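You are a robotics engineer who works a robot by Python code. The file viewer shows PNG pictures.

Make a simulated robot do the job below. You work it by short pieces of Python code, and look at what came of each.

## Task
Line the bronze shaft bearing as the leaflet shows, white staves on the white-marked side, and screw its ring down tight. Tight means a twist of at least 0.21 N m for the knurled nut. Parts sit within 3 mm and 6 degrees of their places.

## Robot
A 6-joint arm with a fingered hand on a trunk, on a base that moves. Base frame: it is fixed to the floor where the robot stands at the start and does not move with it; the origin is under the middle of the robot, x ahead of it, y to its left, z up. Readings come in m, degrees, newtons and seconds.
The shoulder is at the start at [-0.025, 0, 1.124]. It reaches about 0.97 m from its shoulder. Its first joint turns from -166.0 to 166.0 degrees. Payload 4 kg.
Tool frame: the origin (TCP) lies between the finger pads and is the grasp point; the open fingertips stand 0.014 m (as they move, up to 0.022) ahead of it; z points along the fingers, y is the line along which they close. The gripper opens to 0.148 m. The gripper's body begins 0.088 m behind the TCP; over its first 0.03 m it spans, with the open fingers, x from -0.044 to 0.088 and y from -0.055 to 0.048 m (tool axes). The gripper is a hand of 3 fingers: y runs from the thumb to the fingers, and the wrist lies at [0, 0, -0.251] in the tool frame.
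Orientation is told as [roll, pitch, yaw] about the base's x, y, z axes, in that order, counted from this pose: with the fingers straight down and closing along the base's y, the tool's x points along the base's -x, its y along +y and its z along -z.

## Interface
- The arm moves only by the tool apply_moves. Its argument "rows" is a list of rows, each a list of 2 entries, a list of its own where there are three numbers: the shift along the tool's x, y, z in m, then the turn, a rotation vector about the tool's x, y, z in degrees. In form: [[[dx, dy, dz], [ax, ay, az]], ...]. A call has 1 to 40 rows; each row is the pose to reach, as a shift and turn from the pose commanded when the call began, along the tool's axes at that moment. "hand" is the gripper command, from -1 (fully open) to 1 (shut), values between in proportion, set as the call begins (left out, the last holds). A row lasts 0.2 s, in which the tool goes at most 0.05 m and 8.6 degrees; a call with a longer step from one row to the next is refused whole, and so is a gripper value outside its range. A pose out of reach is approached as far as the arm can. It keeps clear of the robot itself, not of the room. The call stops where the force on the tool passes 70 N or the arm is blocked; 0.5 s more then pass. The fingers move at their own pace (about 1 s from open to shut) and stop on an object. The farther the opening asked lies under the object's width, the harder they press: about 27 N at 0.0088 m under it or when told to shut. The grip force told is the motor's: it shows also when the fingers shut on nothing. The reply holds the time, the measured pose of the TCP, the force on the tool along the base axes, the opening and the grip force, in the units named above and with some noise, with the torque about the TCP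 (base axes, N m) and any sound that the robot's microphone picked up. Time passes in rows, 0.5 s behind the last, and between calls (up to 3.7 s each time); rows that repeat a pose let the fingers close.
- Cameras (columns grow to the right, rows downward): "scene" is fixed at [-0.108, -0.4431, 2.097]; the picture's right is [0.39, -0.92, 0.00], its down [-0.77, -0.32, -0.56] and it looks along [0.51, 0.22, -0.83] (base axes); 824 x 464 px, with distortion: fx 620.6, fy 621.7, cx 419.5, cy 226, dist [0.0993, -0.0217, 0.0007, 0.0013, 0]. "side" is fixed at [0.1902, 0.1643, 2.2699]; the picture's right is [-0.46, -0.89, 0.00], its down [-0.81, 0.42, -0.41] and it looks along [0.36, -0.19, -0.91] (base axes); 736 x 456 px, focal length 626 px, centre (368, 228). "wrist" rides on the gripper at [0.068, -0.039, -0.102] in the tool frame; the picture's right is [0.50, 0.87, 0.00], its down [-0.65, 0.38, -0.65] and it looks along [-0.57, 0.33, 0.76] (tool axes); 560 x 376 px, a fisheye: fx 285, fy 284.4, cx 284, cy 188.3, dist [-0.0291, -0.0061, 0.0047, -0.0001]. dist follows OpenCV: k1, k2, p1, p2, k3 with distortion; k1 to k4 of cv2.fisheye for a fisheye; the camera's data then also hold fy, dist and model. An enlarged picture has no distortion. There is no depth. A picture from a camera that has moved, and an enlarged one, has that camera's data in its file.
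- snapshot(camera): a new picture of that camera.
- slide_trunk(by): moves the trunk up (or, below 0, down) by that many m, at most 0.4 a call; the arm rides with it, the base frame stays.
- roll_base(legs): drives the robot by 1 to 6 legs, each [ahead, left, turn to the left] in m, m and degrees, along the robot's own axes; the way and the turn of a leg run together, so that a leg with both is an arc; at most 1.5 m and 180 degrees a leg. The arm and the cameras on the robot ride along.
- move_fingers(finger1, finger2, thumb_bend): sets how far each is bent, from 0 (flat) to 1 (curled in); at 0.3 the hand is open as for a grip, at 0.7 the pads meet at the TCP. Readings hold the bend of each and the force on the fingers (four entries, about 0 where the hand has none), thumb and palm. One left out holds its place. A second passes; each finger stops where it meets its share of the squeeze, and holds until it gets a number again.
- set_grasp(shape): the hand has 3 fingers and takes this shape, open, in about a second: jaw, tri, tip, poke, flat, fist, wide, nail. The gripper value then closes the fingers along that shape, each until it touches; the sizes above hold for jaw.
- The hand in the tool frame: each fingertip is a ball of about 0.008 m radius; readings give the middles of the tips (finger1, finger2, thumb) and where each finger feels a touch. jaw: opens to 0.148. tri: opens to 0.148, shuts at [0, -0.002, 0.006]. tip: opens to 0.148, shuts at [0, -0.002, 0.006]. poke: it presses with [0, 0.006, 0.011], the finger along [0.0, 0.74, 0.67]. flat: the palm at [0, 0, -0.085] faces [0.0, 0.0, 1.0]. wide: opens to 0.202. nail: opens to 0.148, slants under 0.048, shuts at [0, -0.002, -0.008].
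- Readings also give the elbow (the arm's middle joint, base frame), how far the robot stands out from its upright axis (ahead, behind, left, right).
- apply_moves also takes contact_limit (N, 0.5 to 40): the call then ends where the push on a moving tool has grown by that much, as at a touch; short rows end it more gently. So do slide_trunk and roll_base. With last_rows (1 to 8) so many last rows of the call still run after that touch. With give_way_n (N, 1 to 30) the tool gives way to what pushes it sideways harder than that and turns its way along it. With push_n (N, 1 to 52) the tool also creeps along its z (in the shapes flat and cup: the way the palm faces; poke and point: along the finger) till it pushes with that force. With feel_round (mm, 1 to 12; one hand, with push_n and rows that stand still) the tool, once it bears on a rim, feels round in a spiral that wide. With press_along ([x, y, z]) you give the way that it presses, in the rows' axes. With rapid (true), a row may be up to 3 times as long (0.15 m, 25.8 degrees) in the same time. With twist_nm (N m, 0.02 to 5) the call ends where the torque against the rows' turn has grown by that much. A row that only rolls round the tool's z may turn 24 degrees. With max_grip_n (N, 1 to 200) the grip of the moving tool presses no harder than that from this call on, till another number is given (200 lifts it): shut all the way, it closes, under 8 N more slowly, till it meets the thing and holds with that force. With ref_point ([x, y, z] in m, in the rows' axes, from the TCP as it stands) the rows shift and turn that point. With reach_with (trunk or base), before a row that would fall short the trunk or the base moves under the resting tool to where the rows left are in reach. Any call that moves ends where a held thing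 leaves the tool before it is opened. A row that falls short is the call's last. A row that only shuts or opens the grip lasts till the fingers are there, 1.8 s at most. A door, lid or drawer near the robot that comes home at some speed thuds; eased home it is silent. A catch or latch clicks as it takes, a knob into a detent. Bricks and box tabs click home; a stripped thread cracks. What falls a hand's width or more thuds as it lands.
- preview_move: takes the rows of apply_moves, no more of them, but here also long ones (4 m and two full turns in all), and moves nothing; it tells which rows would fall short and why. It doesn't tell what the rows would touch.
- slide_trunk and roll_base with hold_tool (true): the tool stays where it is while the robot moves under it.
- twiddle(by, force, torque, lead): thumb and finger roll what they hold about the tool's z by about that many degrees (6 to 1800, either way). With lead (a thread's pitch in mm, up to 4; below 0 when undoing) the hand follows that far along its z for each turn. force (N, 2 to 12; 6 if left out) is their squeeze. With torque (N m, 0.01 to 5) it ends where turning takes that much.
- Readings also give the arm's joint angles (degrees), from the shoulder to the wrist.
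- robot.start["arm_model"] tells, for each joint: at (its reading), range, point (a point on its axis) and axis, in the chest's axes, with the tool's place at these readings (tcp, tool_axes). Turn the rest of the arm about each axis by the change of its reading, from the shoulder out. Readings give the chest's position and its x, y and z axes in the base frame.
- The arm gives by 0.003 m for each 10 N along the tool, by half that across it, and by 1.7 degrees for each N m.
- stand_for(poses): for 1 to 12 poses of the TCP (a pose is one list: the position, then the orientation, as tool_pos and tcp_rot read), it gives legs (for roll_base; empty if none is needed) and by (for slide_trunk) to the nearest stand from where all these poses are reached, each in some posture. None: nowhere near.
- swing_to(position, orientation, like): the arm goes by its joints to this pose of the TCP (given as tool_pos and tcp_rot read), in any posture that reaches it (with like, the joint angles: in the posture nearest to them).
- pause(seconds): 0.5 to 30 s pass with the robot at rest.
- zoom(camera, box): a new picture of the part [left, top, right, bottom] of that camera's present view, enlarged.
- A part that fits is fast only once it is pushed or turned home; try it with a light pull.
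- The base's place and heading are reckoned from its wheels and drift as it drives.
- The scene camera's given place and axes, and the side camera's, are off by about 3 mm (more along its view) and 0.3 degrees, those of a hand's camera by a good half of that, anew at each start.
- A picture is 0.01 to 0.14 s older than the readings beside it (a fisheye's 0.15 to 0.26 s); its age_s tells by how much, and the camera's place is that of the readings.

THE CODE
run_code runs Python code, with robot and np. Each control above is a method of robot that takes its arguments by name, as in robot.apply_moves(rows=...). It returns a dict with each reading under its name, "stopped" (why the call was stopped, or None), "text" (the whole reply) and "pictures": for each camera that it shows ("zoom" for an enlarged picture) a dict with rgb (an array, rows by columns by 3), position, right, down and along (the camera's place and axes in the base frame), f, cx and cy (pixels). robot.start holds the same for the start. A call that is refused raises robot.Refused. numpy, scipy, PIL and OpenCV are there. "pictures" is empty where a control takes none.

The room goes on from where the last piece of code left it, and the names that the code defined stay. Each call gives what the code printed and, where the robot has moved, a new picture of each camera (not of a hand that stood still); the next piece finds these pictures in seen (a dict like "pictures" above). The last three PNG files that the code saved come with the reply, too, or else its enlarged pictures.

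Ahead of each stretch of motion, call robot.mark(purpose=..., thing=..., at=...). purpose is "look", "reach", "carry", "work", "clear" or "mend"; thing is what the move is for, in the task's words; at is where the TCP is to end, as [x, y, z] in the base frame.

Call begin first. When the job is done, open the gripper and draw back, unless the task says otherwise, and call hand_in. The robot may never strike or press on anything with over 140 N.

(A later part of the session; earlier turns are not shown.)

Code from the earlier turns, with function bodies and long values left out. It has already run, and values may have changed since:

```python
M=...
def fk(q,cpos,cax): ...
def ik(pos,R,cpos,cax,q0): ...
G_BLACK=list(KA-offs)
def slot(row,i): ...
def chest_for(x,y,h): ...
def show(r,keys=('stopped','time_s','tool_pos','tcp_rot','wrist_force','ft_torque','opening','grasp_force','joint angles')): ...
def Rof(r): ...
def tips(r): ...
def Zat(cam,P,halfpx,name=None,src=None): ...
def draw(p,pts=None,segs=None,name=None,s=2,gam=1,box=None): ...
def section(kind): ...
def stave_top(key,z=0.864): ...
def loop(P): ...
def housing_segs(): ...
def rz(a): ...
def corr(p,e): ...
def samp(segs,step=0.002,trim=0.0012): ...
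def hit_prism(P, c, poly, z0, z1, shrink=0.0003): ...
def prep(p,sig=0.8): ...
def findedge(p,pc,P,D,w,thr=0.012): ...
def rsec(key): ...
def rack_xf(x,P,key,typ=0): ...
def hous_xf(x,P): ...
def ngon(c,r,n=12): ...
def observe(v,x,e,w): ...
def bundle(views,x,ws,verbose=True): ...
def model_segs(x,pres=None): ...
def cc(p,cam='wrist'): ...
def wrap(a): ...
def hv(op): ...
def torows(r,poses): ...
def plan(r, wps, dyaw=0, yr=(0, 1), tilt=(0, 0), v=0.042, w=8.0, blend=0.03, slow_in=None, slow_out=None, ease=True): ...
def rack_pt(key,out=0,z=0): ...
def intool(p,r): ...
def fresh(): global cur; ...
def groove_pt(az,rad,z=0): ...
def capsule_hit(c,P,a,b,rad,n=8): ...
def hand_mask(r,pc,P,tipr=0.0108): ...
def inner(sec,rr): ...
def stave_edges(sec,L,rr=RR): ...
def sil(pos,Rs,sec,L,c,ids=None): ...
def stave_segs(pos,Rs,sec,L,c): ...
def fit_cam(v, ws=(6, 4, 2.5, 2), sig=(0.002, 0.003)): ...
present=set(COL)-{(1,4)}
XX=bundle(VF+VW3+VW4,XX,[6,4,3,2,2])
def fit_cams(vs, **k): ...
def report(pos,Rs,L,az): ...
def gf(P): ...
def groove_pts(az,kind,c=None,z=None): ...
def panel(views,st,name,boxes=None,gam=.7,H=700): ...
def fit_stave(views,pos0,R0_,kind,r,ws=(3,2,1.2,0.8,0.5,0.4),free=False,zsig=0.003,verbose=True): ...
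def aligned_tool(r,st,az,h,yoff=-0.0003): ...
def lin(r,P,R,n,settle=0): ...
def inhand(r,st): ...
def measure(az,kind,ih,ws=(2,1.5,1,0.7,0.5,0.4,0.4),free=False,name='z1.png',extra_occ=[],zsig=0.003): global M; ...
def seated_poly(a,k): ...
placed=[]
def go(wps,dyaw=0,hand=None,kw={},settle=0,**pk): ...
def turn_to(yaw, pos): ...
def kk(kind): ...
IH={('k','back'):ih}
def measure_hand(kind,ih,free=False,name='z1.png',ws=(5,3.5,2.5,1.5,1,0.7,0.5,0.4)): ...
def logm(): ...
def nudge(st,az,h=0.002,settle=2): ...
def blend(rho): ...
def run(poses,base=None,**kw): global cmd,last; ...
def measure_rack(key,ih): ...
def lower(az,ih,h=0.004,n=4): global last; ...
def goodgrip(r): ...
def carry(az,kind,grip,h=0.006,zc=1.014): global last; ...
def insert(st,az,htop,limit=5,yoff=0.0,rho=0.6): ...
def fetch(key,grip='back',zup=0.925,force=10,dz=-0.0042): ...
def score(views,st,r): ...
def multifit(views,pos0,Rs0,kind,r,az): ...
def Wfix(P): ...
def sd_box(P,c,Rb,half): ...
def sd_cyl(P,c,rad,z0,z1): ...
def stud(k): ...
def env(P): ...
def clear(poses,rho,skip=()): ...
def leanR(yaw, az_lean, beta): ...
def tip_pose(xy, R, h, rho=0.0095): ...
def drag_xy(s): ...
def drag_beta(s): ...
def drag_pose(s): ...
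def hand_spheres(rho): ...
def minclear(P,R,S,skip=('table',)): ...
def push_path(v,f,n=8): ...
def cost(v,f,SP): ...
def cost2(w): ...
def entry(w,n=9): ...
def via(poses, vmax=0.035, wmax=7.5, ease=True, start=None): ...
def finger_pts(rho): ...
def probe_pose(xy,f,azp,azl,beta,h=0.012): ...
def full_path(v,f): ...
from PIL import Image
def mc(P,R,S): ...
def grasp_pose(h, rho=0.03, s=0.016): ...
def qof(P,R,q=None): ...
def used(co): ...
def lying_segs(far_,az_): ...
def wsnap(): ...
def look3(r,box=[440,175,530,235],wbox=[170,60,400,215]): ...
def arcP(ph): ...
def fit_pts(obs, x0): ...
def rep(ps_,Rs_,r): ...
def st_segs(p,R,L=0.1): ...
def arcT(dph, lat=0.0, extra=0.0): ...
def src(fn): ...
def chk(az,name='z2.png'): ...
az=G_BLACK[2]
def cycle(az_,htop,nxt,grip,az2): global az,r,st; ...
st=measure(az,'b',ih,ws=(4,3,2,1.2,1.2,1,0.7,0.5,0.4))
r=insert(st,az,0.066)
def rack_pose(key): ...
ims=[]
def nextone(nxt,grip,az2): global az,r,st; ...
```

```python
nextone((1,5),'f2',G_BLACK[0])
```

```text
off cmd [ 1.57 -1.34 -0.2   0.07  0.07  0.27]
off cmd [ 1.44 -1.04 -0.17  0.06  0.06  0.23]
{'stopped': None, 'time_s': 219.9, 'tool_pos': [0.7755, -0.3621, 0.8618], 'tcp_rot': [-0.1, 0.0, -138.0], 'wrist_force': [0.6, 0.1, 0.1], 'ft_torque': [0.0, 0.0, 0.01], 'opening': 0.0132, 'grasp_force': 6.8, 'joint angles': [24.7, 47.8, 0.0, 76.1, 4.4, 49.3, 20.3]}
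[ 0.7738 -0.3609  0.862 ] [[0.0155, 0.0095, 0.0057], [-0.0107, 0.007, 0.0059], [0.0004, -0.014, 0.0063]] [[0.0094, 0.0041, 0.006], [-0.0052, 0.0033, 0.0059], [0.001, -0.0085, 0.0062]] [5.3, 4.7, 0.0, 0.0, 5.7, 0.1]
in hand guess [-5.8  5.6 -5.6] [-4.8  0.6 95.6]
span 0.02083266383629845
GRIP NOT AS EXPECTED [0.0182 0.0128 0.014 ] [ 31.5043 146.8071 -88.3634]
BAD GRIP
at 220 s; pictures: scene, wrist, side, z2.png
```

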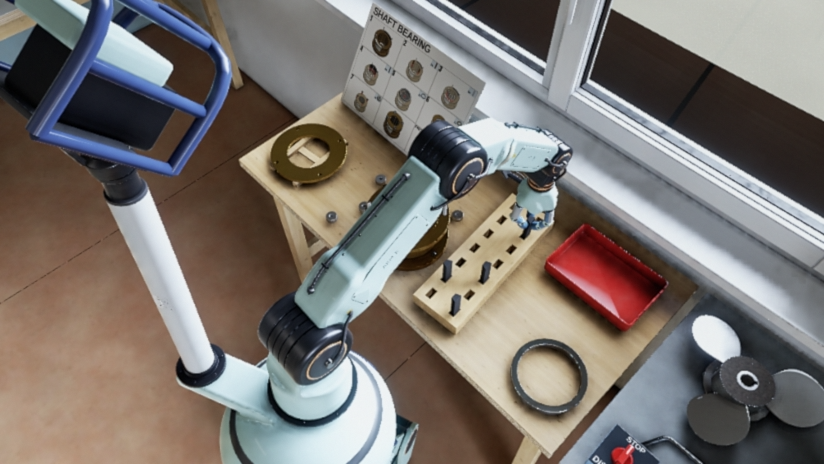

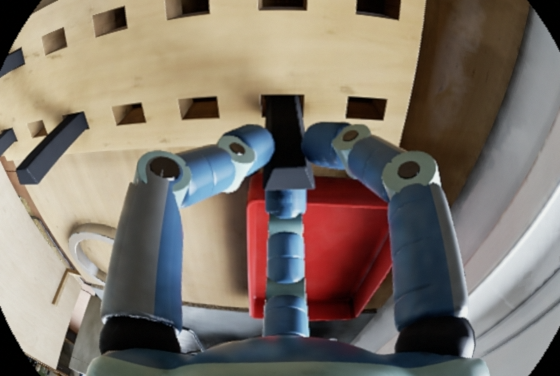

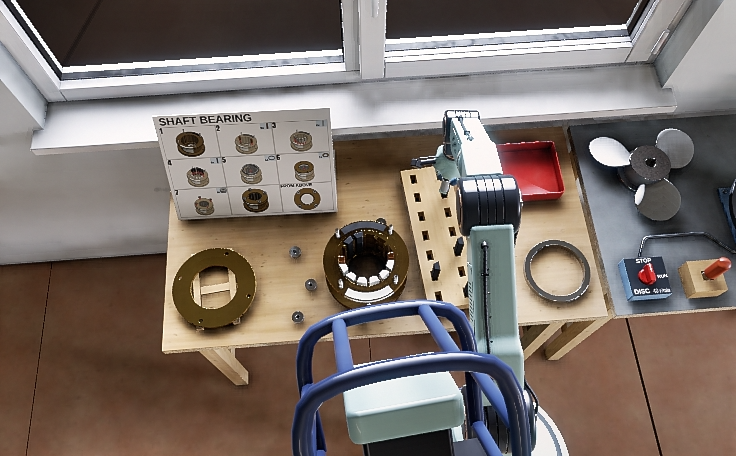

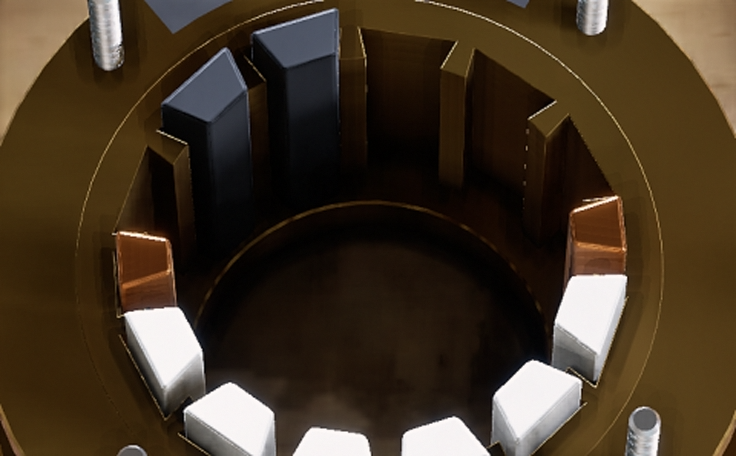

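```python
last=robot.pause(seconds=0.5); r=last
print(r['fingertips'],r.get('touch'),r['finger forces'],r['wrist_force'])
pw=robot.zoom(camera='wrist',box=[235,85,340,215])['pictures']['zoom']; Image.fromarray(pw['rgb']).resize((840,840)).save('z3.png')
```

```text
[[0.0136, 0.0092, 0.0059], [-0.0107, 0.007, 0.0059], [-0.0004, -0.0142, 0.0055]] [[0.01, 0.0048, 0.0058], [-0.0054, 0.0025, 0.0053], [0.0005, -0.0088, 0.0065]] [7.0, 5.5, 0.1, 0.0, 7.3, 0.0] [0.3, 0.2, 0.4]
at 220 s; pictures: scene, wrist, side, z3.png
```

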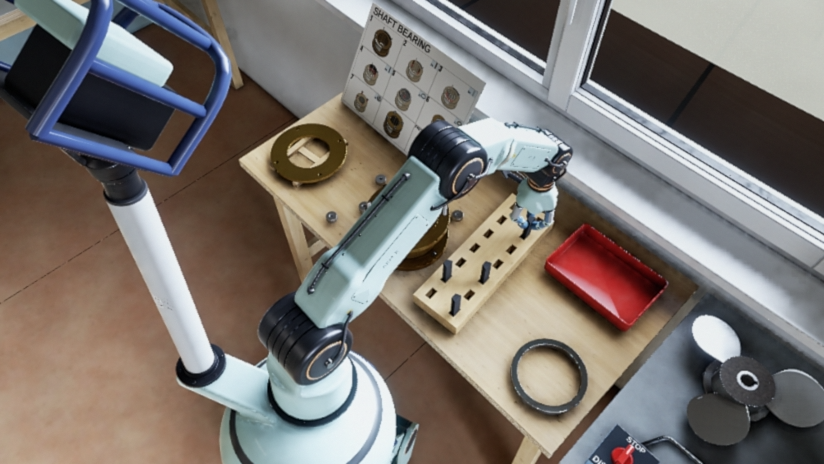

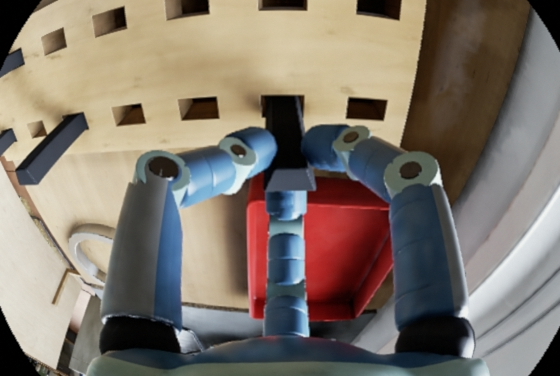

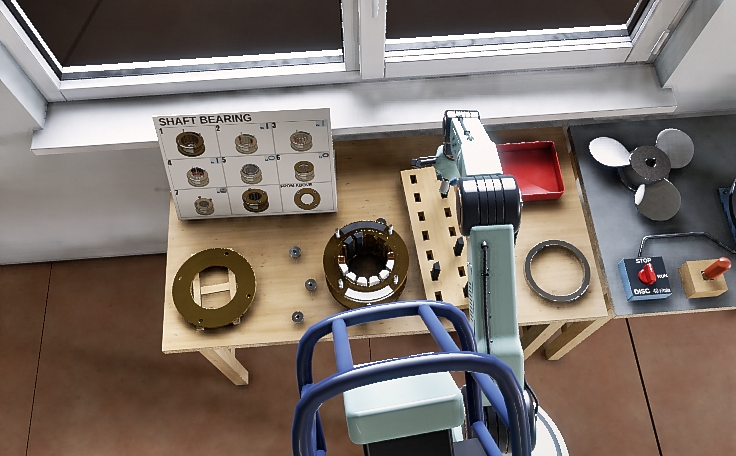

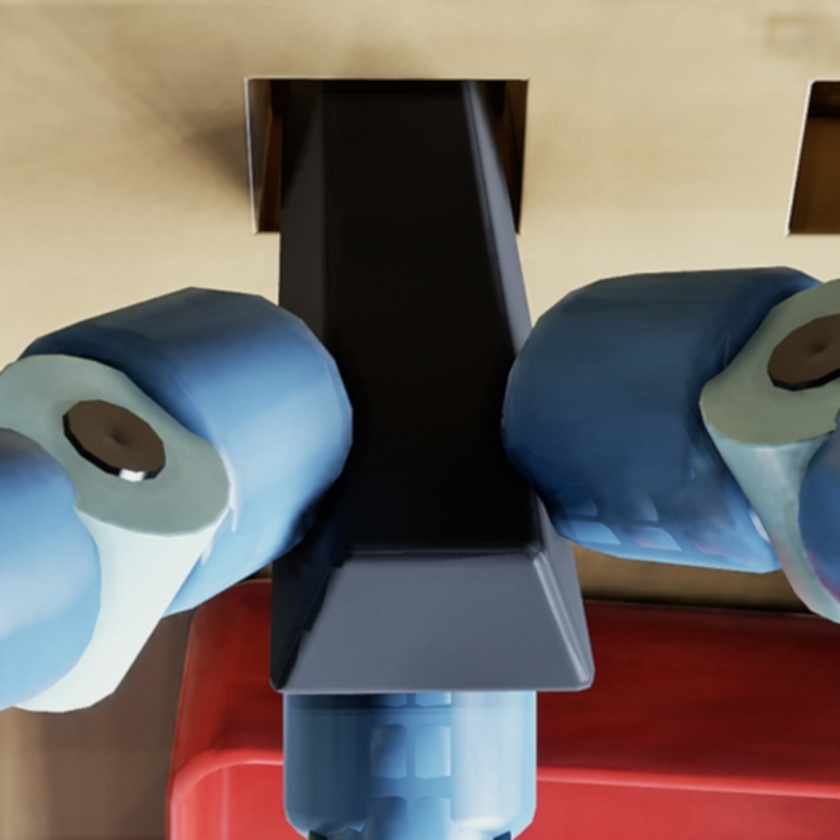

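```python
az=G_BLACK[0]
r=carry(az,'b','f2')
st=measure(az,'b',IH['s','f2'],ws=(4,3,2,1.2,1.2,1,0.7,0.5,0.4))
```

```text
off cmd [ 0.8   0.82 -0.87  0.   -0.03  0.07]
{'stopped': None, 'time_s': 226.8, 'tool_pos': [0.725, -0.0413, 0.9583], 'tcp_rot': [2.8, -0.6, 14.5], 'wrist_force': [0.1, -0.5, -0.3], 'ft_torque': [0.01, -0.02, 0.01], 'opening': 0.013, 'grasp_force': 9.9, 'joint angles': [-6.1, 24.8, 0.0, 101.2, 2.8, 46.2, -100.7]}
[[0.0144, 0.0078, 0.0043], [-0.0091, 0.0049, 0.0068], [0.0001, -0.0136, 0.0056]] [10.1, 6.9, 0.0, 0.0, 10.3, 0.0]
cam wrist 52 0.12 [1.88 0.07 0.47] [-0.005  0.051  0.019]
cam scene 54 0.14 [-0.04 -0.01  0.02] [0.   0.   0.01]
cam side 4 0.07 [ 0.05 -0.1   0.03] [ 0.018  0.01  -0.001]
stave fit [(71, 0.04), (35, 0.05), (108, 0.12), (50, 0.14)] [ 0.05 -0.02 -0.04 -0.03]
top in groove frame [  0.54  -2.07 106.34] bottom [-1.92  0.77  6.42] rot [1.63 1.41 0.31]
at 227 s; pictures: scene, wrist, side, z1.png
```

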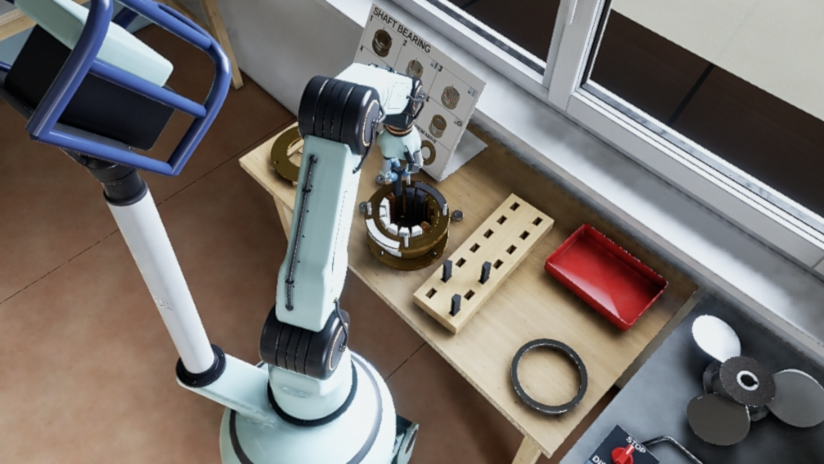

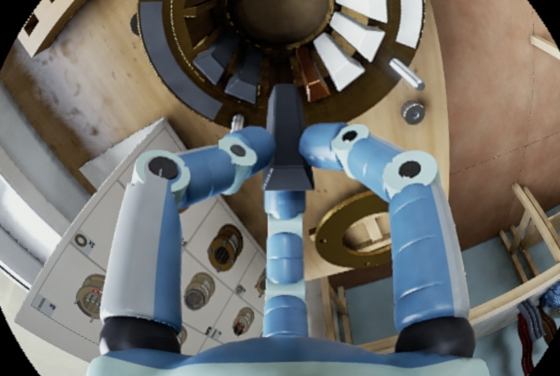

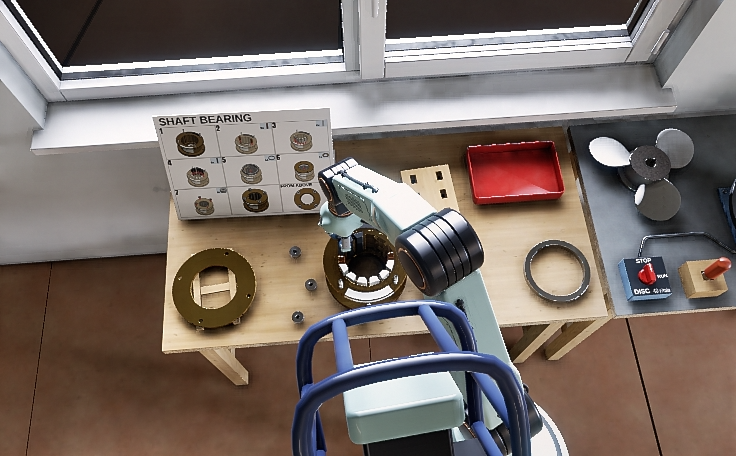

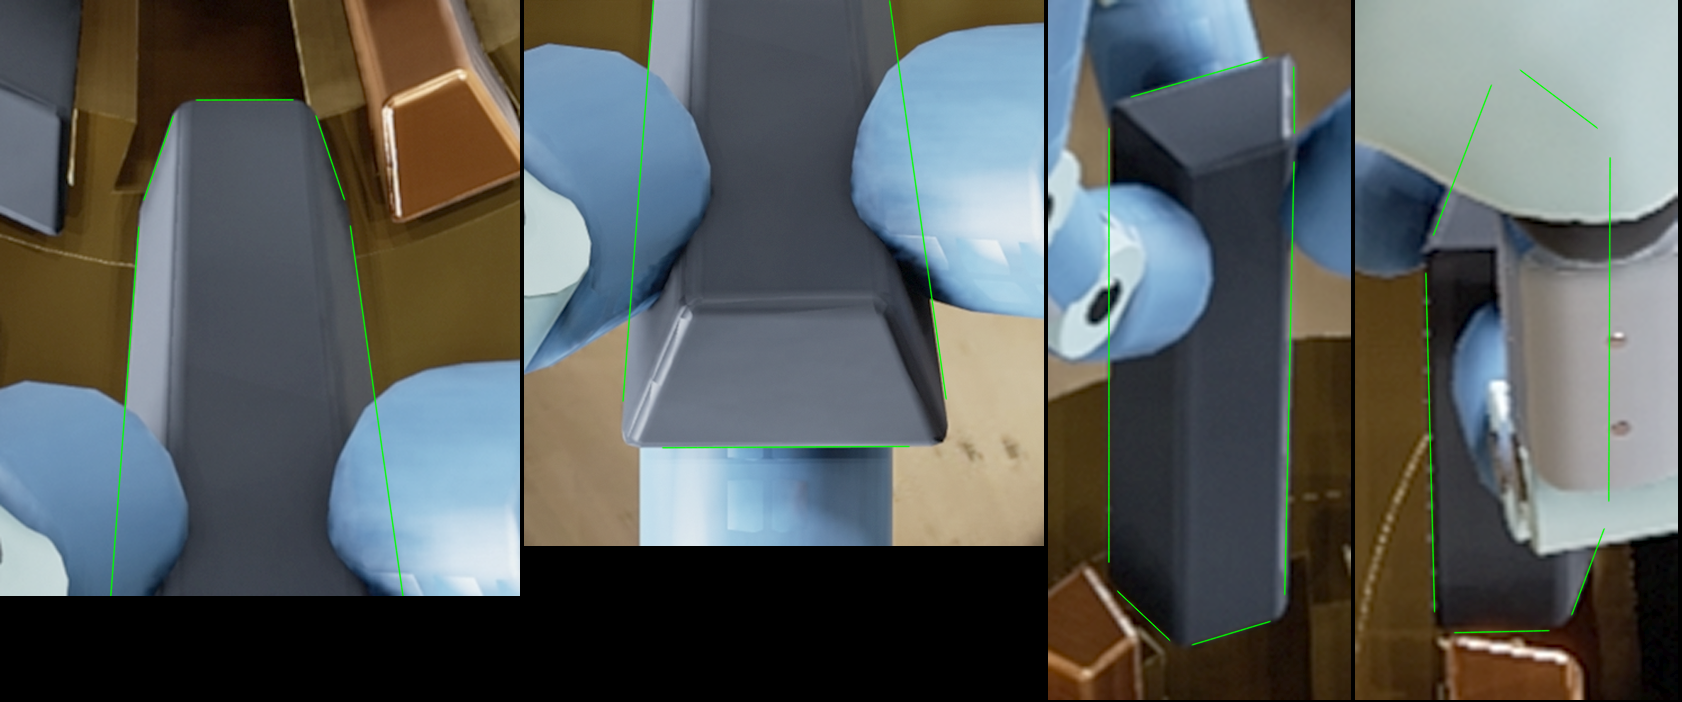

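```python
r=insert(st,az,0.041)
Zat('scene',groove_pt(az,0.06,0.02),28,'z3.png')
def goodgrip(r):
    t=np.array(r['fingertips']); rho=np.linalg.norm(t[:,:2],axis=1); ang=np.degrees(np.arctan2(t[:,1],t[:,0]))
    ok=r['stopped'] is None and rho.min()>0.0085 and rho.max()<0.019 and np.abs(wrap(ang-np.array([30,150,-90]))).max()<16 and np.ptp(t[:,2])<0.0035
    if not ok: print('GRIP NOT AS EXPECTED',rho,ang)
    return ok
if not r['stopped'] and np.linalg.norm(r['wrist_force'])<3: nextone((1,2),'back',G_BLACK[3])
```

```text
off cmd [-0.87 -0.12 -0.04  0.11 -0.31 -0.16]
{'stopped': None, 'time_s': 230.5, 'tool_pos': [0.7247, -0.0402, 0.8934], 'tcp_rot': [0.8, -0.2, 14.0], 'wrist_force': [-0.2, -0.1, -1.2], 'ft_torque': [-0.02, -0.04, -0.01], 'opening': 0.0129, 'grasp_force': 11.0, 'joint angles': [-7.2, 31.6, 0.0, 102.1, -0.3, 38.7, -97.0]}
aim [ 0.7261 -0.0397  0.8931] [[0.0144, 0.0078, 0.0043], [-0.0108, 0.0063, 0.0061], [0.0001, -0.0136, 0.0056]] [10.5, 6.4, 0.0, 0.0, 10.6, 0.0]
off cmd [-0.66 -1.7  -0.2  -0.09  0.03 -0.13]
off cmd [-0.56 -1.44  0.03 -0.08  0.03 -0.01]
{'stopped': None, 'time_s': 235.4, 'tool_pos': [0.6158, -0.3106, 0.862], 'tcp_rot': [-0.1, 0.0, -18.3], 'wrist_force': [0.0, 0.5, -0.5], 'ft_torque': [-0.02, 0.01, -0.01], 'opening': 0.0126, 'grasp_force': 9.9, 'joint angles': [27.2, 30.0, 0.0, 115.5, 7.5, 27.9, -105.6]}
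[ 0.6165 -0.3089  0.862 ] [[0.0136, 0.0083, 0.0049], [-0.0112, 0.0067, 0.0058], [0.0003, -0.0109, 0.0055]] [[0.0094, 0.006, 0.0051], [-0.0069, 0.0054, 0.0063], [0.0005, -0.0062, 0.0055]] [9.0, 8.8, 0.1, 0.1, 8.4, 0.1]
in hand guess [ 1.2 -5.9 -5.4] [-0.1 -3.  95.8]
span 0.018150058767404546
off cmd [-0.11 -0.87 -0.42 -0.09 -0.01 -0.35]
{'stopped': None, 'time_s': 239.7, 'tool_pos': [0.7303, -0.1166, 0.9591], 'tcp_rot': [-1.7, 0.8, 53.7], 'wrist_force': [-0.2, -0.4, -0.5], 'ft_torque': [0.01, 0.0, 0.03], 'opening': 0.013, 'grasp_force': 10.1, 'joint angles': [0.2, 24.6, 0.0, 101.3, -2.3, 45.4, -142.8]}
[[0.0136, 0.0083, 0.0049], [-0.0112, 0.0067, 0.0058], [0.0003, -0.0109, 0.0055]] [9.6, 9.6, 0.0, 0.0, 7.3, 0.0]
cam wrist 68 0.14 [0.25 1.18 0.37] [-0.042  0.007 -0.001]
cam scene 40 0.13 [-0.03 -0.    0.01] [-0.003 -0.001 -0.002]
cam side 33 0.09 [ 0.02 -0.01  0.01] [-0.     0.002 -0.01 ]
stave fit [(69, 0.04), (39, 0.02), (60, 0.35), (58, 0.22)] [-0.02  0.14  0.2   0.12]
top in groove frame [ -0.95  -0.43 106.14] bottom [-0.39  2.71  6.2 ] rot [ 1.8  -0.33  0.38]
at 240 s; pictures: scene, wrist, side, z3.png, z2.png, z1.png
```

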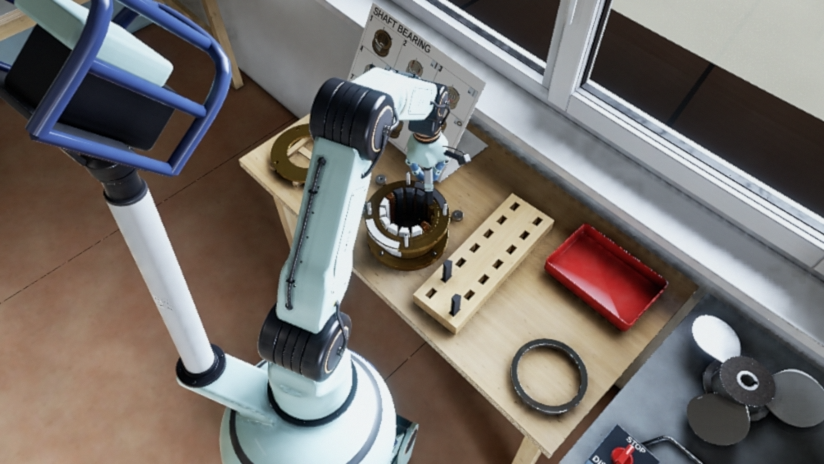

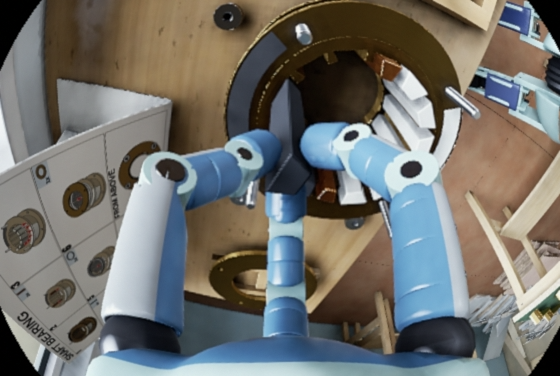

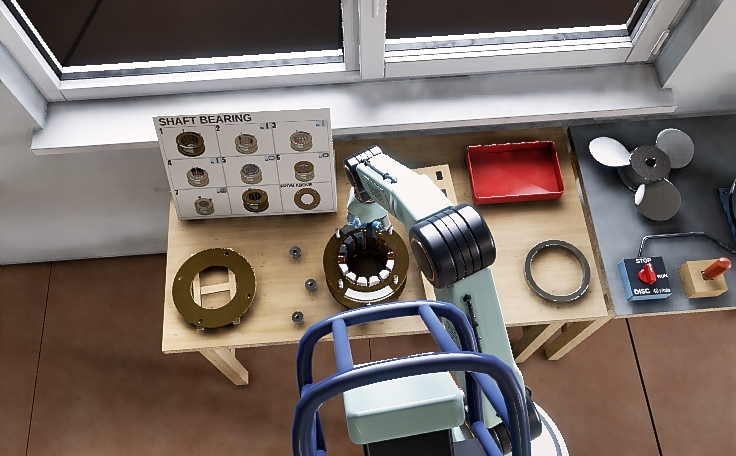

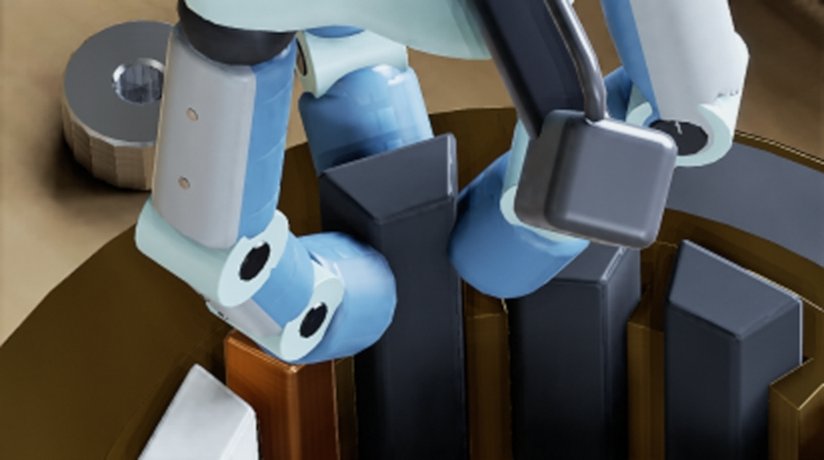

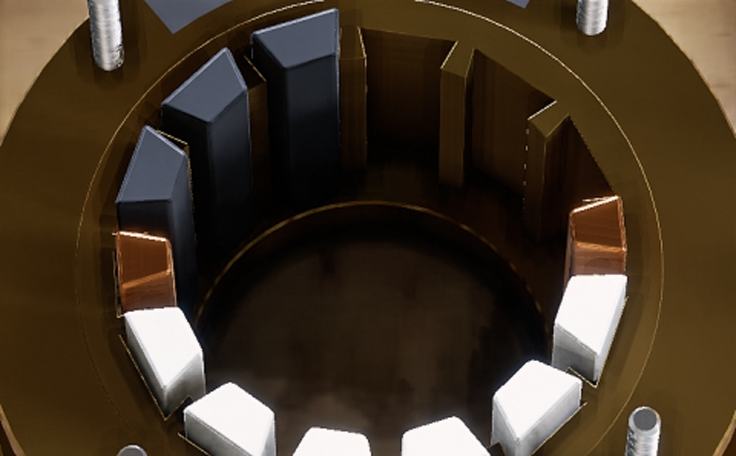

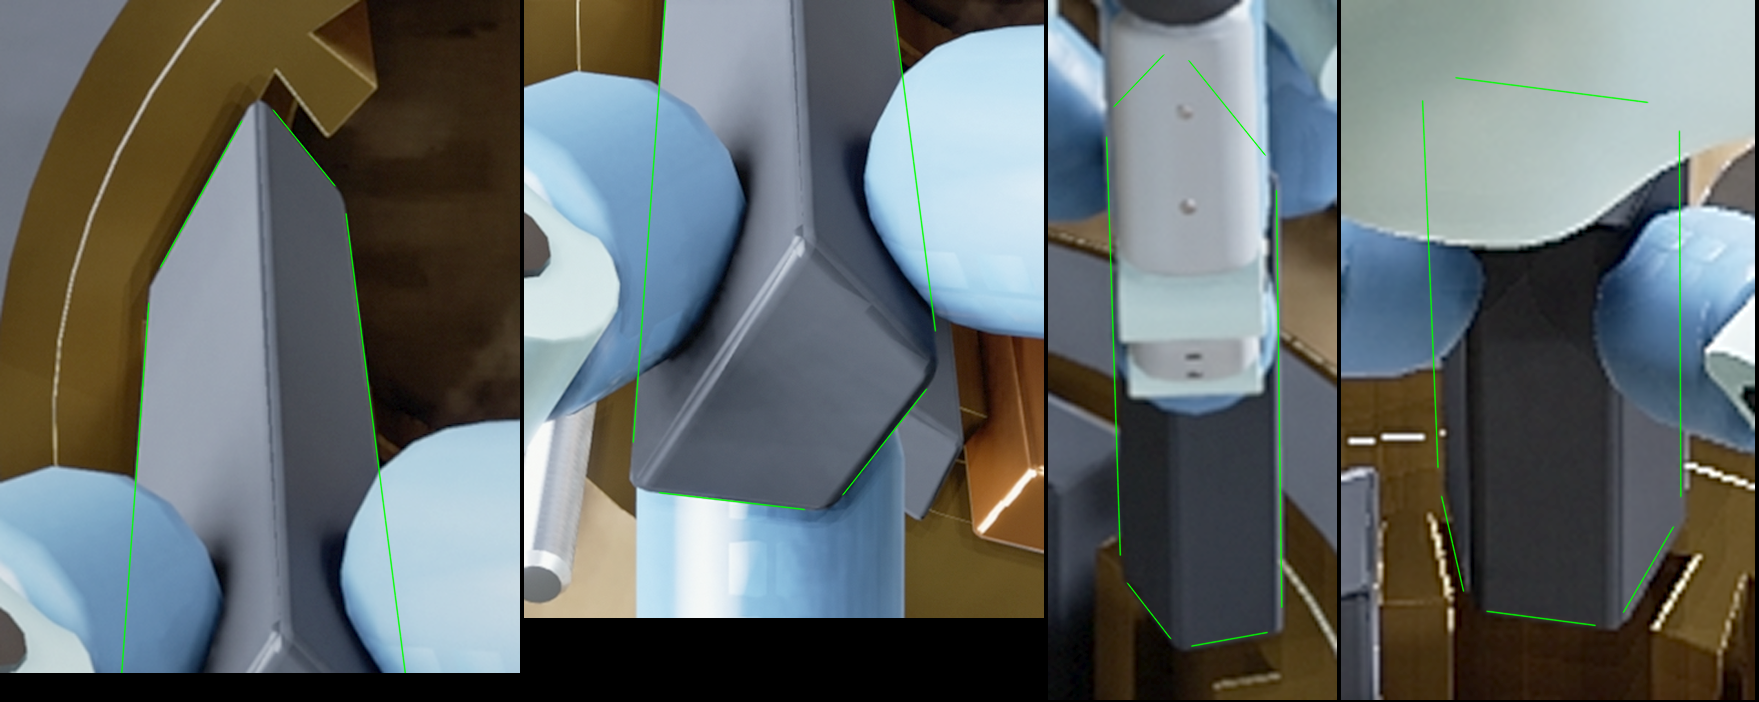

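```python
print(src(measure))
st1=st
st=measure(az,'b',inhand(last,st),ws=(2,1.5,1.2,1,0.7,0.5,0.4))
```

```text
last =>r
 fresh () ;
 Rof r () =>('R', 'R')
 ih 0 [] @ r tool_pos [] + =>('pos0', 'R')
 ih 1 [] @ =>('Rs0', 'pos0')
 Rs0 None None 2 [] SL * - =>bot
 Z wrist (225, 30, 355, 160) () =>Wa
 Z wrist (165, 0, 405, 240) () =>Wh
 Z wrist (235, 120, 335, 220) () =>Wt
 Zat side groove_pt az 0.03 0.03 () 61 () =>Sd
 Zat scene groove_pt az 0.03 0.03 () 69 () =>Sc
 + 2 / Rs0 None None 1 [] 0.005 * - =>c
 ngon c 0.016 8 () bot 2 [] 0.001 - pos0 2 [] extra_occ + placed =>a
 =>k
 seated_poly a k () XX 2 [] 0.05 - XX 2 [] 0.02 + <BACKWARD> ;
 =>k
 =>a
 + =>occ
 fit_cams dict Wa wrist h r 2.5 occ ('p', 'cam', 'what', 'r', 'ws', 'occ') dict Wh wrist h r 1.5 occ ('p', 'cam', 'what', 'r', 'ws', 'occ') () =>ew
 fit_cams dict Sc scene h r occ ('p', 'cam', 'what', 'r', 'occ') (3, 2) ('ws',) =>ec
 fit_cams dict Sd side h r occ ('p', 'cam', 'what', 'r', 'occ') (3, 2) ('ws',) =>es
 Wa corr Wa ew () Wt corr Wt ew () Sc corr Sc ec () Sd corr Sd es () =>views
 fit_stave views zsig ('ws', 'free', 'zsig') =>st
 report st 0 [] st 1 [] st 3 [] az () ;
 panel views st name () ;
 dict views Wh ew r occ ('views', 'Wh', 'ew', 'r', 'occ', 'pos0', 'Rs0') =>M
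 st ;
 =>k
 =>a

cam wrist 70 0.15 [0.26 1.17 0.38] [-0.042  0.009 -0.003]
cam scene 42 0.13 [-0.03 -0.    0.02] [-0.004 -0.001 -0.007]
cam side 33 0.09 [ 0.02 -0.01  0.01] [-0.     0.002 -0.01 ]
stave fit [(69, 0.04), (39, 0.02), (60, 0.35), (58, 0.23)] [-0.02  0.14  0.21  0.1 ]
top in groove frame [ -0.93  -0.44 106.15] bottom [-0.37  2.7   6.2 ] rot [ 1.8  -0.33  0.38]
at 240 s; pictures: z1.png
```

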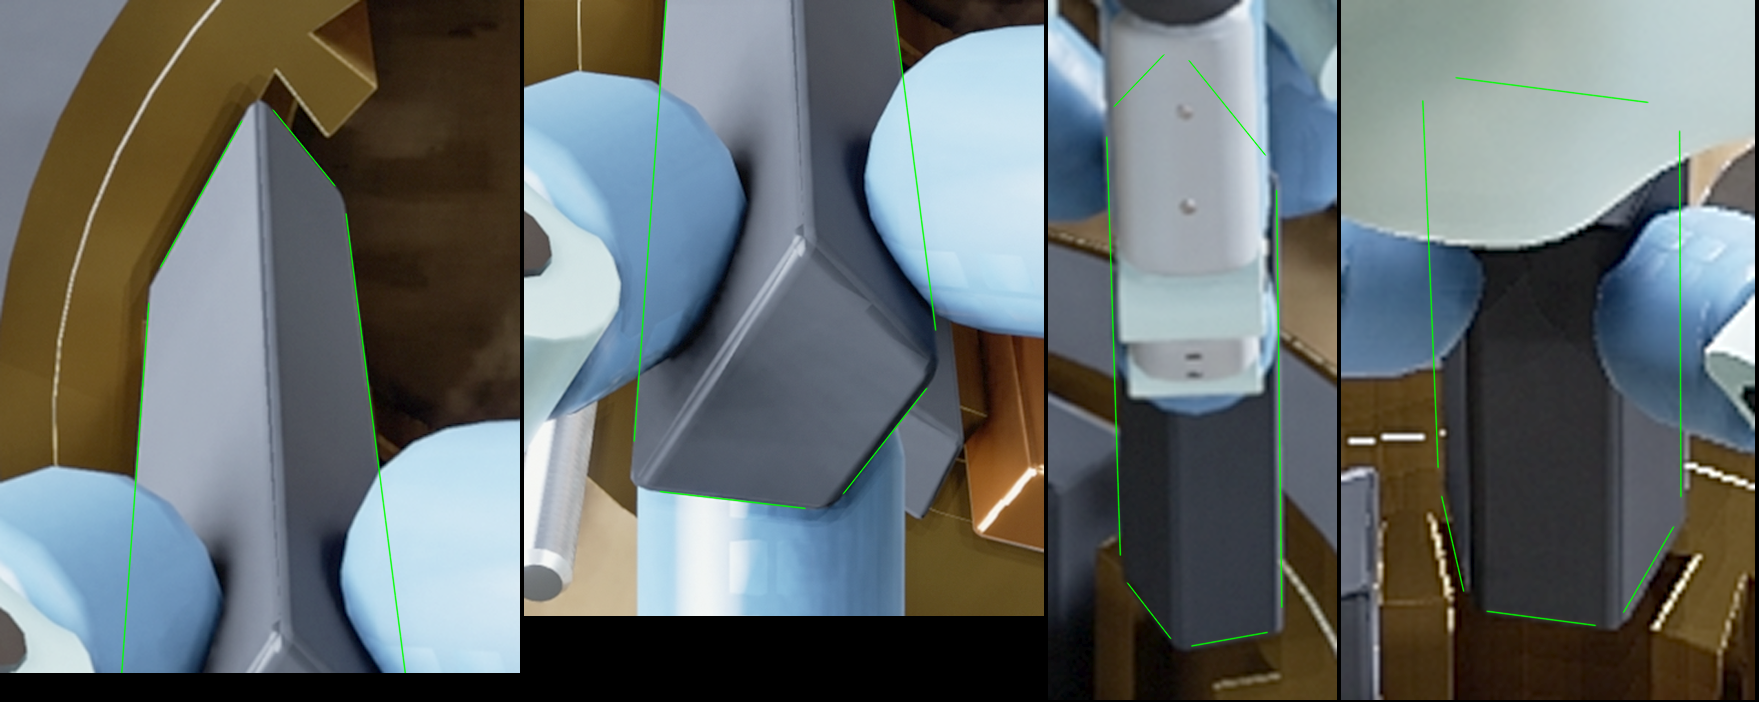

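```python
def shift(st,az,dx=0,dy=0):
    Rq=rz(az-90); s=list(st); s[0]=st[0]+Rq@np.array([dx,dy,0]); return tuple(s)
st=shift(st,az,0.0004); report(st[0],st[1],st[3],az)
r=insert(st,az,0.041)
Zat('scene',groove_pt(az,0.06,0.02),28,'z3.png')
if not r['stopped'] and np.linalg.norm(r['wrist_force'])<3: nextone((0,1),'back',G_BLACK[4])
```

```text
top in groove frame [ -0.53  -0.44 106.15] bottom [0.03 2.7  6.2 ] rot [ 1.8  -0.33  0.38]
off cmd [-0.68  0.23  0.5  -0.19 -0.02  0.28]
{'stopped': None, 'time_s': 243.3, 'tool_pos': [0.7296, -0.1164, 0.8947], 'tcp_rot': [0.0, 0.6, 53.8], 'wrist_force': [0.1, 0.1, 0.5], 'ft_torque': [0.01, 0.0, -0.01], 'opening': 0.0124, 'grasp_force': 10.1, 'joint angles': [0.8, 31.6, 0.0, 101.6, -0.6, 39.5, -144.5]}
aim [ 0.7302 -0.1171  0.8941] [[0.0142, 0.0096, 0.005], [-0.0112, 0.0067, 0.0058], [0.0003, -0.0109, 0.0055]] [9.6, 10.0, 0.0, 0.0, 6.2, 0.0]
off cmd [ 0.2   0.78 -0.9   0.06 -0.13  0.27]
off cmd [ 0.27  0.76 -0.67  0.05 -0.11  0.23]
{'stopped': None, 'time_s': 248.6, 'tool_pos': [0.5863, -0.2241, 0.8612], 'tcp_rot': [0.1, -0.1, -18.0], 'wrist_force': [0.3, 0.8, 0.0], 'ft_torque': [0.02, -0.03, 0.02], 'opening': 0.0139, 'grasp_force': 9.8, 'joint angles': [17.9, 24.6, 0.0, 127.5, 6.9, 20.6, -96.5]}
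[ 0.586 -0.225  0.862] [[0.0139, 0.0078, 0.0055], [-0.012, 0.0078, 0.006], [0.0007, -0.0131, 0.0044]] [[0.009, 0.0052, 0.0067], [-0.006, 0.0049, 0.006], [0.0001, -0.0084, 0.0049]] [8.4, 8.8, 0.0, 0.0, 8.5, 0.0]
in hand guess [ 1.  -8.1 -6.2] [ 0.2 -6.1 95. ]
span 0.020681483594657275
off cmd [ 0.57 -0.03  1.18  0.1   0.1  -0.19]
{'stopped': None, 'time_s': 252.4, 'tool_pos': [0.7091, -0.1325, 0.9593], 'tcp_rot': [-1.0, 0.5, 27.5], 'wrist_force': [0.2, -1.1, -0.2], 'ft_torque': [0.02, -0.04, -0.01], 'opening': 0.0147, 'grasp_force': 10.3, 'joint angles': [2.6, 22.6, 0.0, 105.0, -0.9, 44.6, -119.8]}
[[0.0123, 0.0078, 0.0053], [-0.0119, 0.0062, 0.0057], [-0.0001, -0.0139, 0.0049]] [9.2, 9.4, 0.0, 0.1, 7.9, 0.1]
cam wrist 43 0.1 [-0.07 -0.   -0.04] [ 0.001 -0.002 -0.   ]
cam scene 25 0.13 [-0.03 -0.02  0.07] [-0.005 -0.006 -0.006]
cam side 17 0.1 [-0.03 -0.09  0.03] [ 0.016 -0.007 -0.007]
stave fit [(71, 0.01), (39, 0.02), (97, 0.35), (50, 0.14)] [-0.08  0.05  0.03  0.04]
top in groove frame [ -1.5    0.7  106.92] bottom [1.11 1.36 6.95] rot [ 0.38 -1.5  -0.05]
at 252 s; pictures: scene, wrist, side, z3.png, z2.png, z1.png
```

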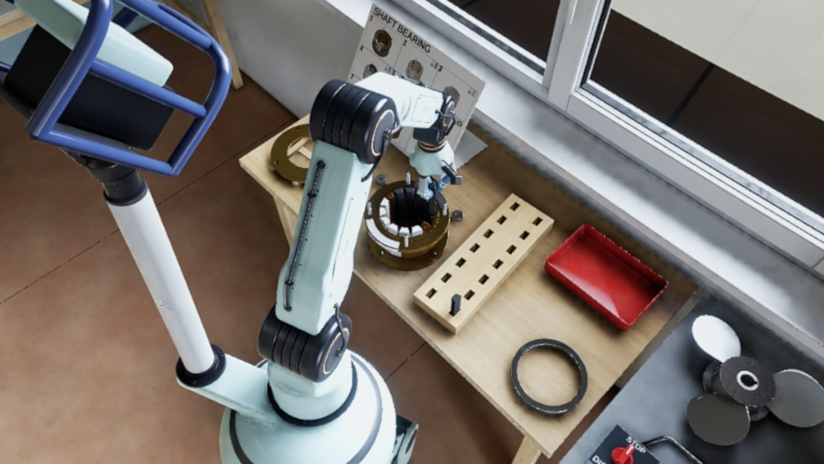

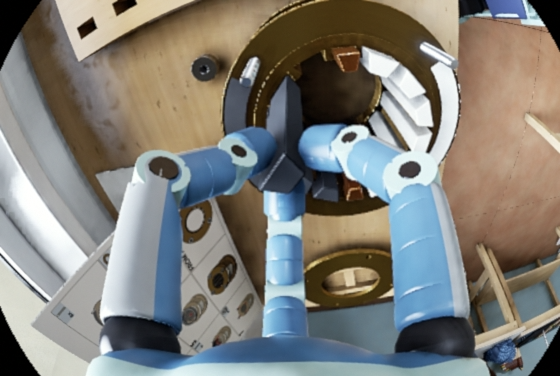

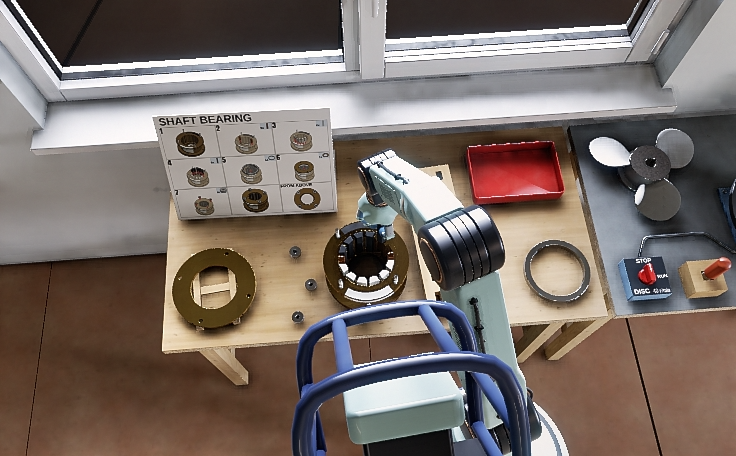

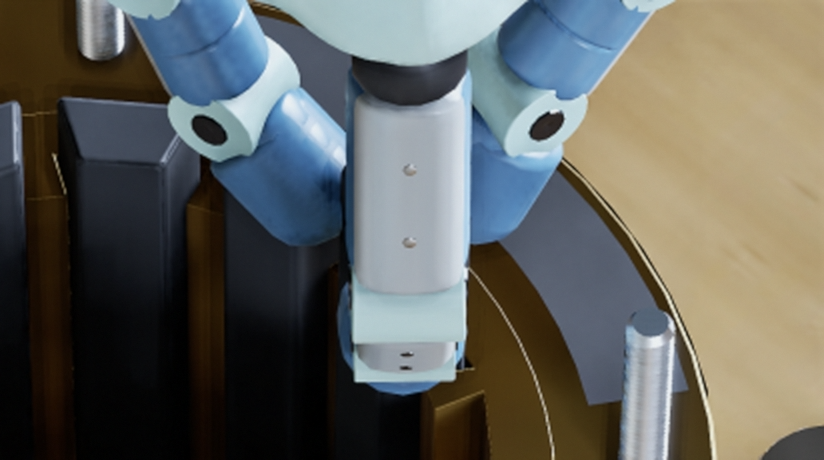

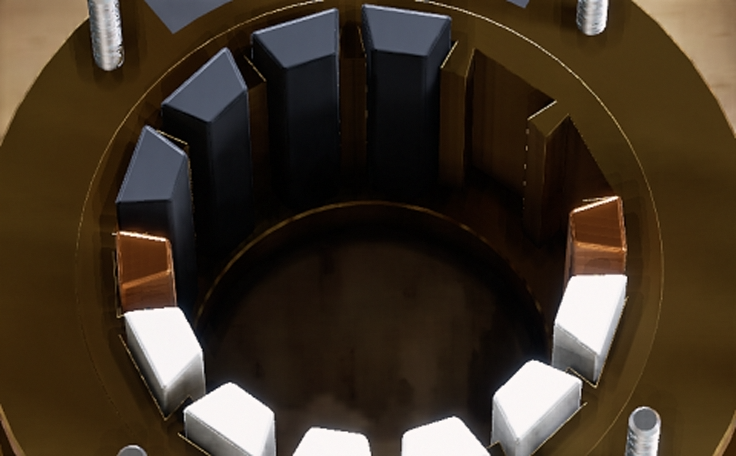

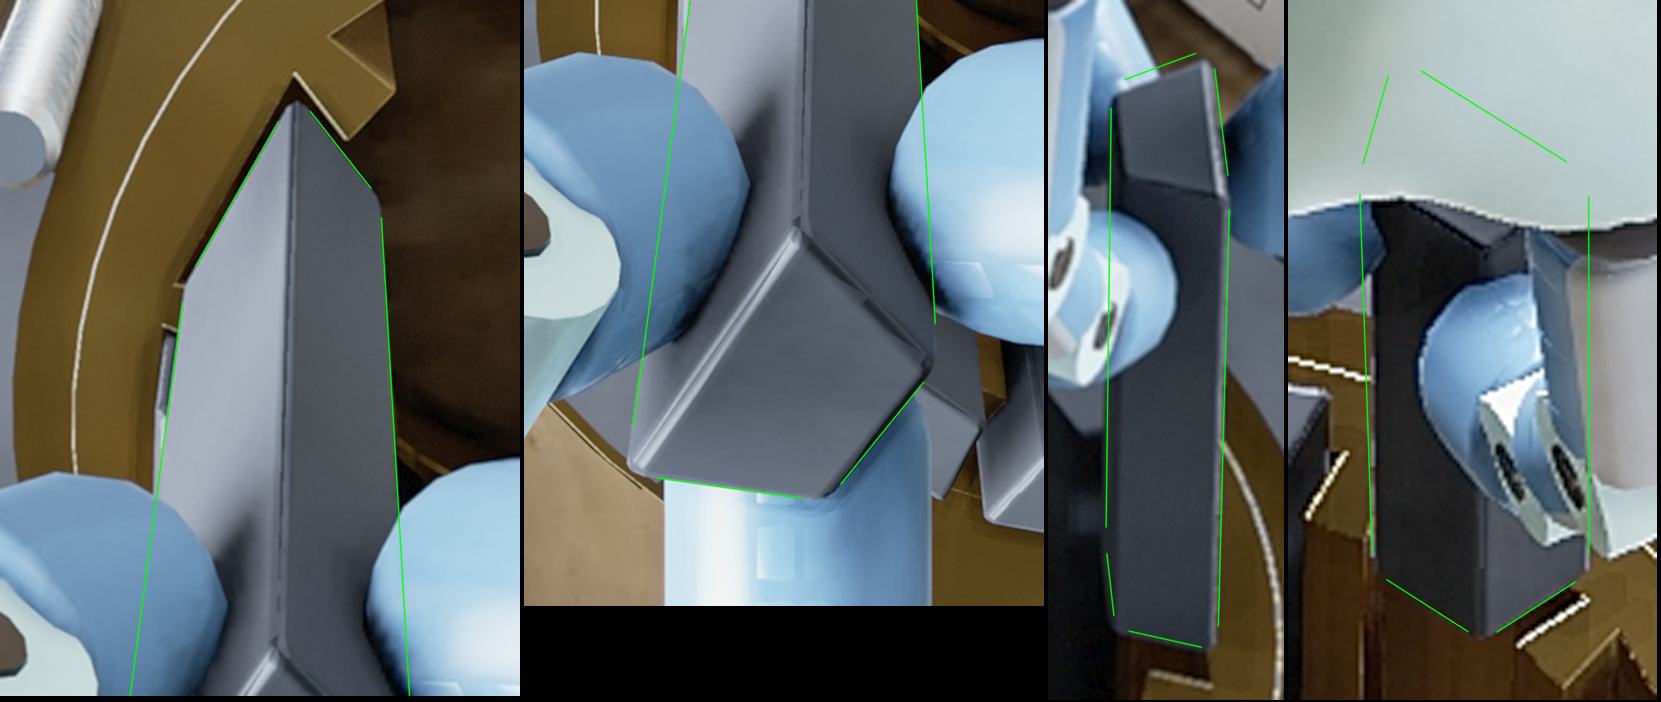

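```python
stf=fit_stave(M['views'],st[0],st[1],'b',last,ws=(3,2.5,2,1.2,0.8,0.5,0.4),free=True)
report(stf[0],stf[1],stf[3],az); print(stf[2],stf[3])
panel(M['views'],stf,'z1.png')
for h_ in (0.062,0.065,0.068):
    P2,R2=aligned_tool(last,stf,az,h_-stf[3]); print(h_,clear([(P2,R2)],0.014),clear([(P2,R2)],0.026))
```

```text
stave fit [(74, 0.03), (37, 0.03), (73, 0.32), (11, 0.12)] [0.08 0.03 0.01 0.02]
top in groove frame [  1.77   2.31 111.19] bottom [ 2.87  1.84 10.2 ] rot [-0.26 -0.62 -0.51]
[0.0125 0.0068 0.0133] 0.10099544493114941
0.062 {'staves': (15.8, 0, 'tip'), 'stud': (6.3, 0, 'link')} {'staves': (15.7, 0, 'tip'), 'stud': (0.3, 0, 'link')}
0.065 {'staves': (18.8, 0, 'tip'), 'stud': (8.0, 0, 'link')} {'staves': (18.7, 0, 'tip'), 'stud': (1.9, 0, 'tip')}
0.068 {'staves': (21.8, 0, 'tip'), 'stud': (10.0, 0, 'link')} {'staves': (21.7, 0, 'tip'), 'stud': (3.1, 0, 'tip')}
at 252 s; pictures: z1.png
```

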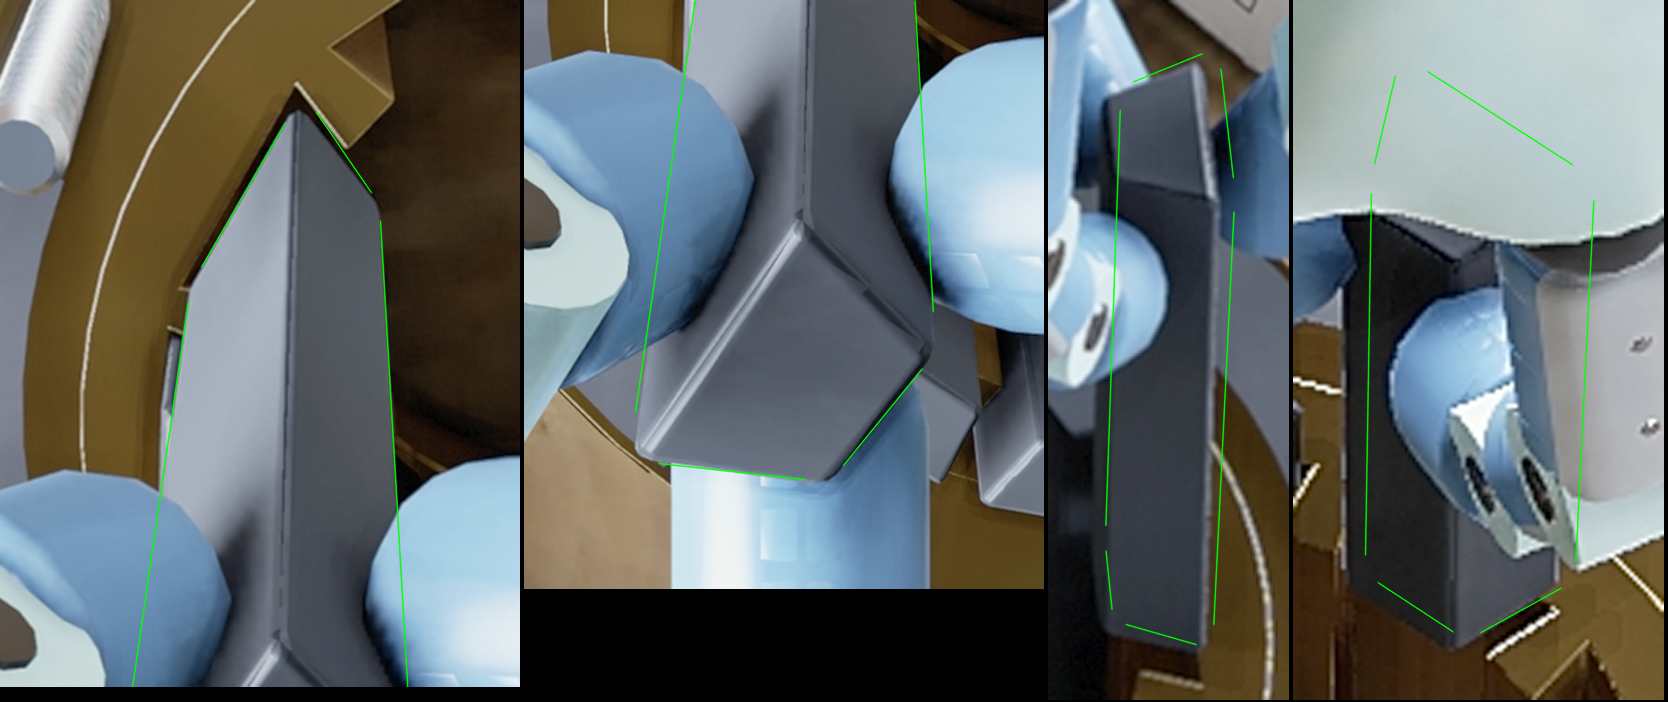

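```python
Rq=rz(az-90)
p0_=st[0]+np.array([0,0,-0.0012])
stf=fit_stave(M['views'],p0_,st[1],'b',last,ws=(1.2,1.0,0.8,0.6,0.5,0.4),free=True)
report(stf[0],stf[1],stf[3],az); print(stf[2],stf[3])
panel(M['views'],stf,'z1.png')
```

```text
stave fit [(74, 0.02), (39, 0.03), (87, 0.36), (50, 0.09)] [-0.19  0.06  0.14 -0.03]
top in groove frame [ -0.79   1.2  107.84] bottom [1.09 1.31 6.65] rot [ 0.07 -1.06 -0.  ]
[0.0124 0.0072 0.0138] 0.10120688378355547
at 252 s; pictures: z1.png
```

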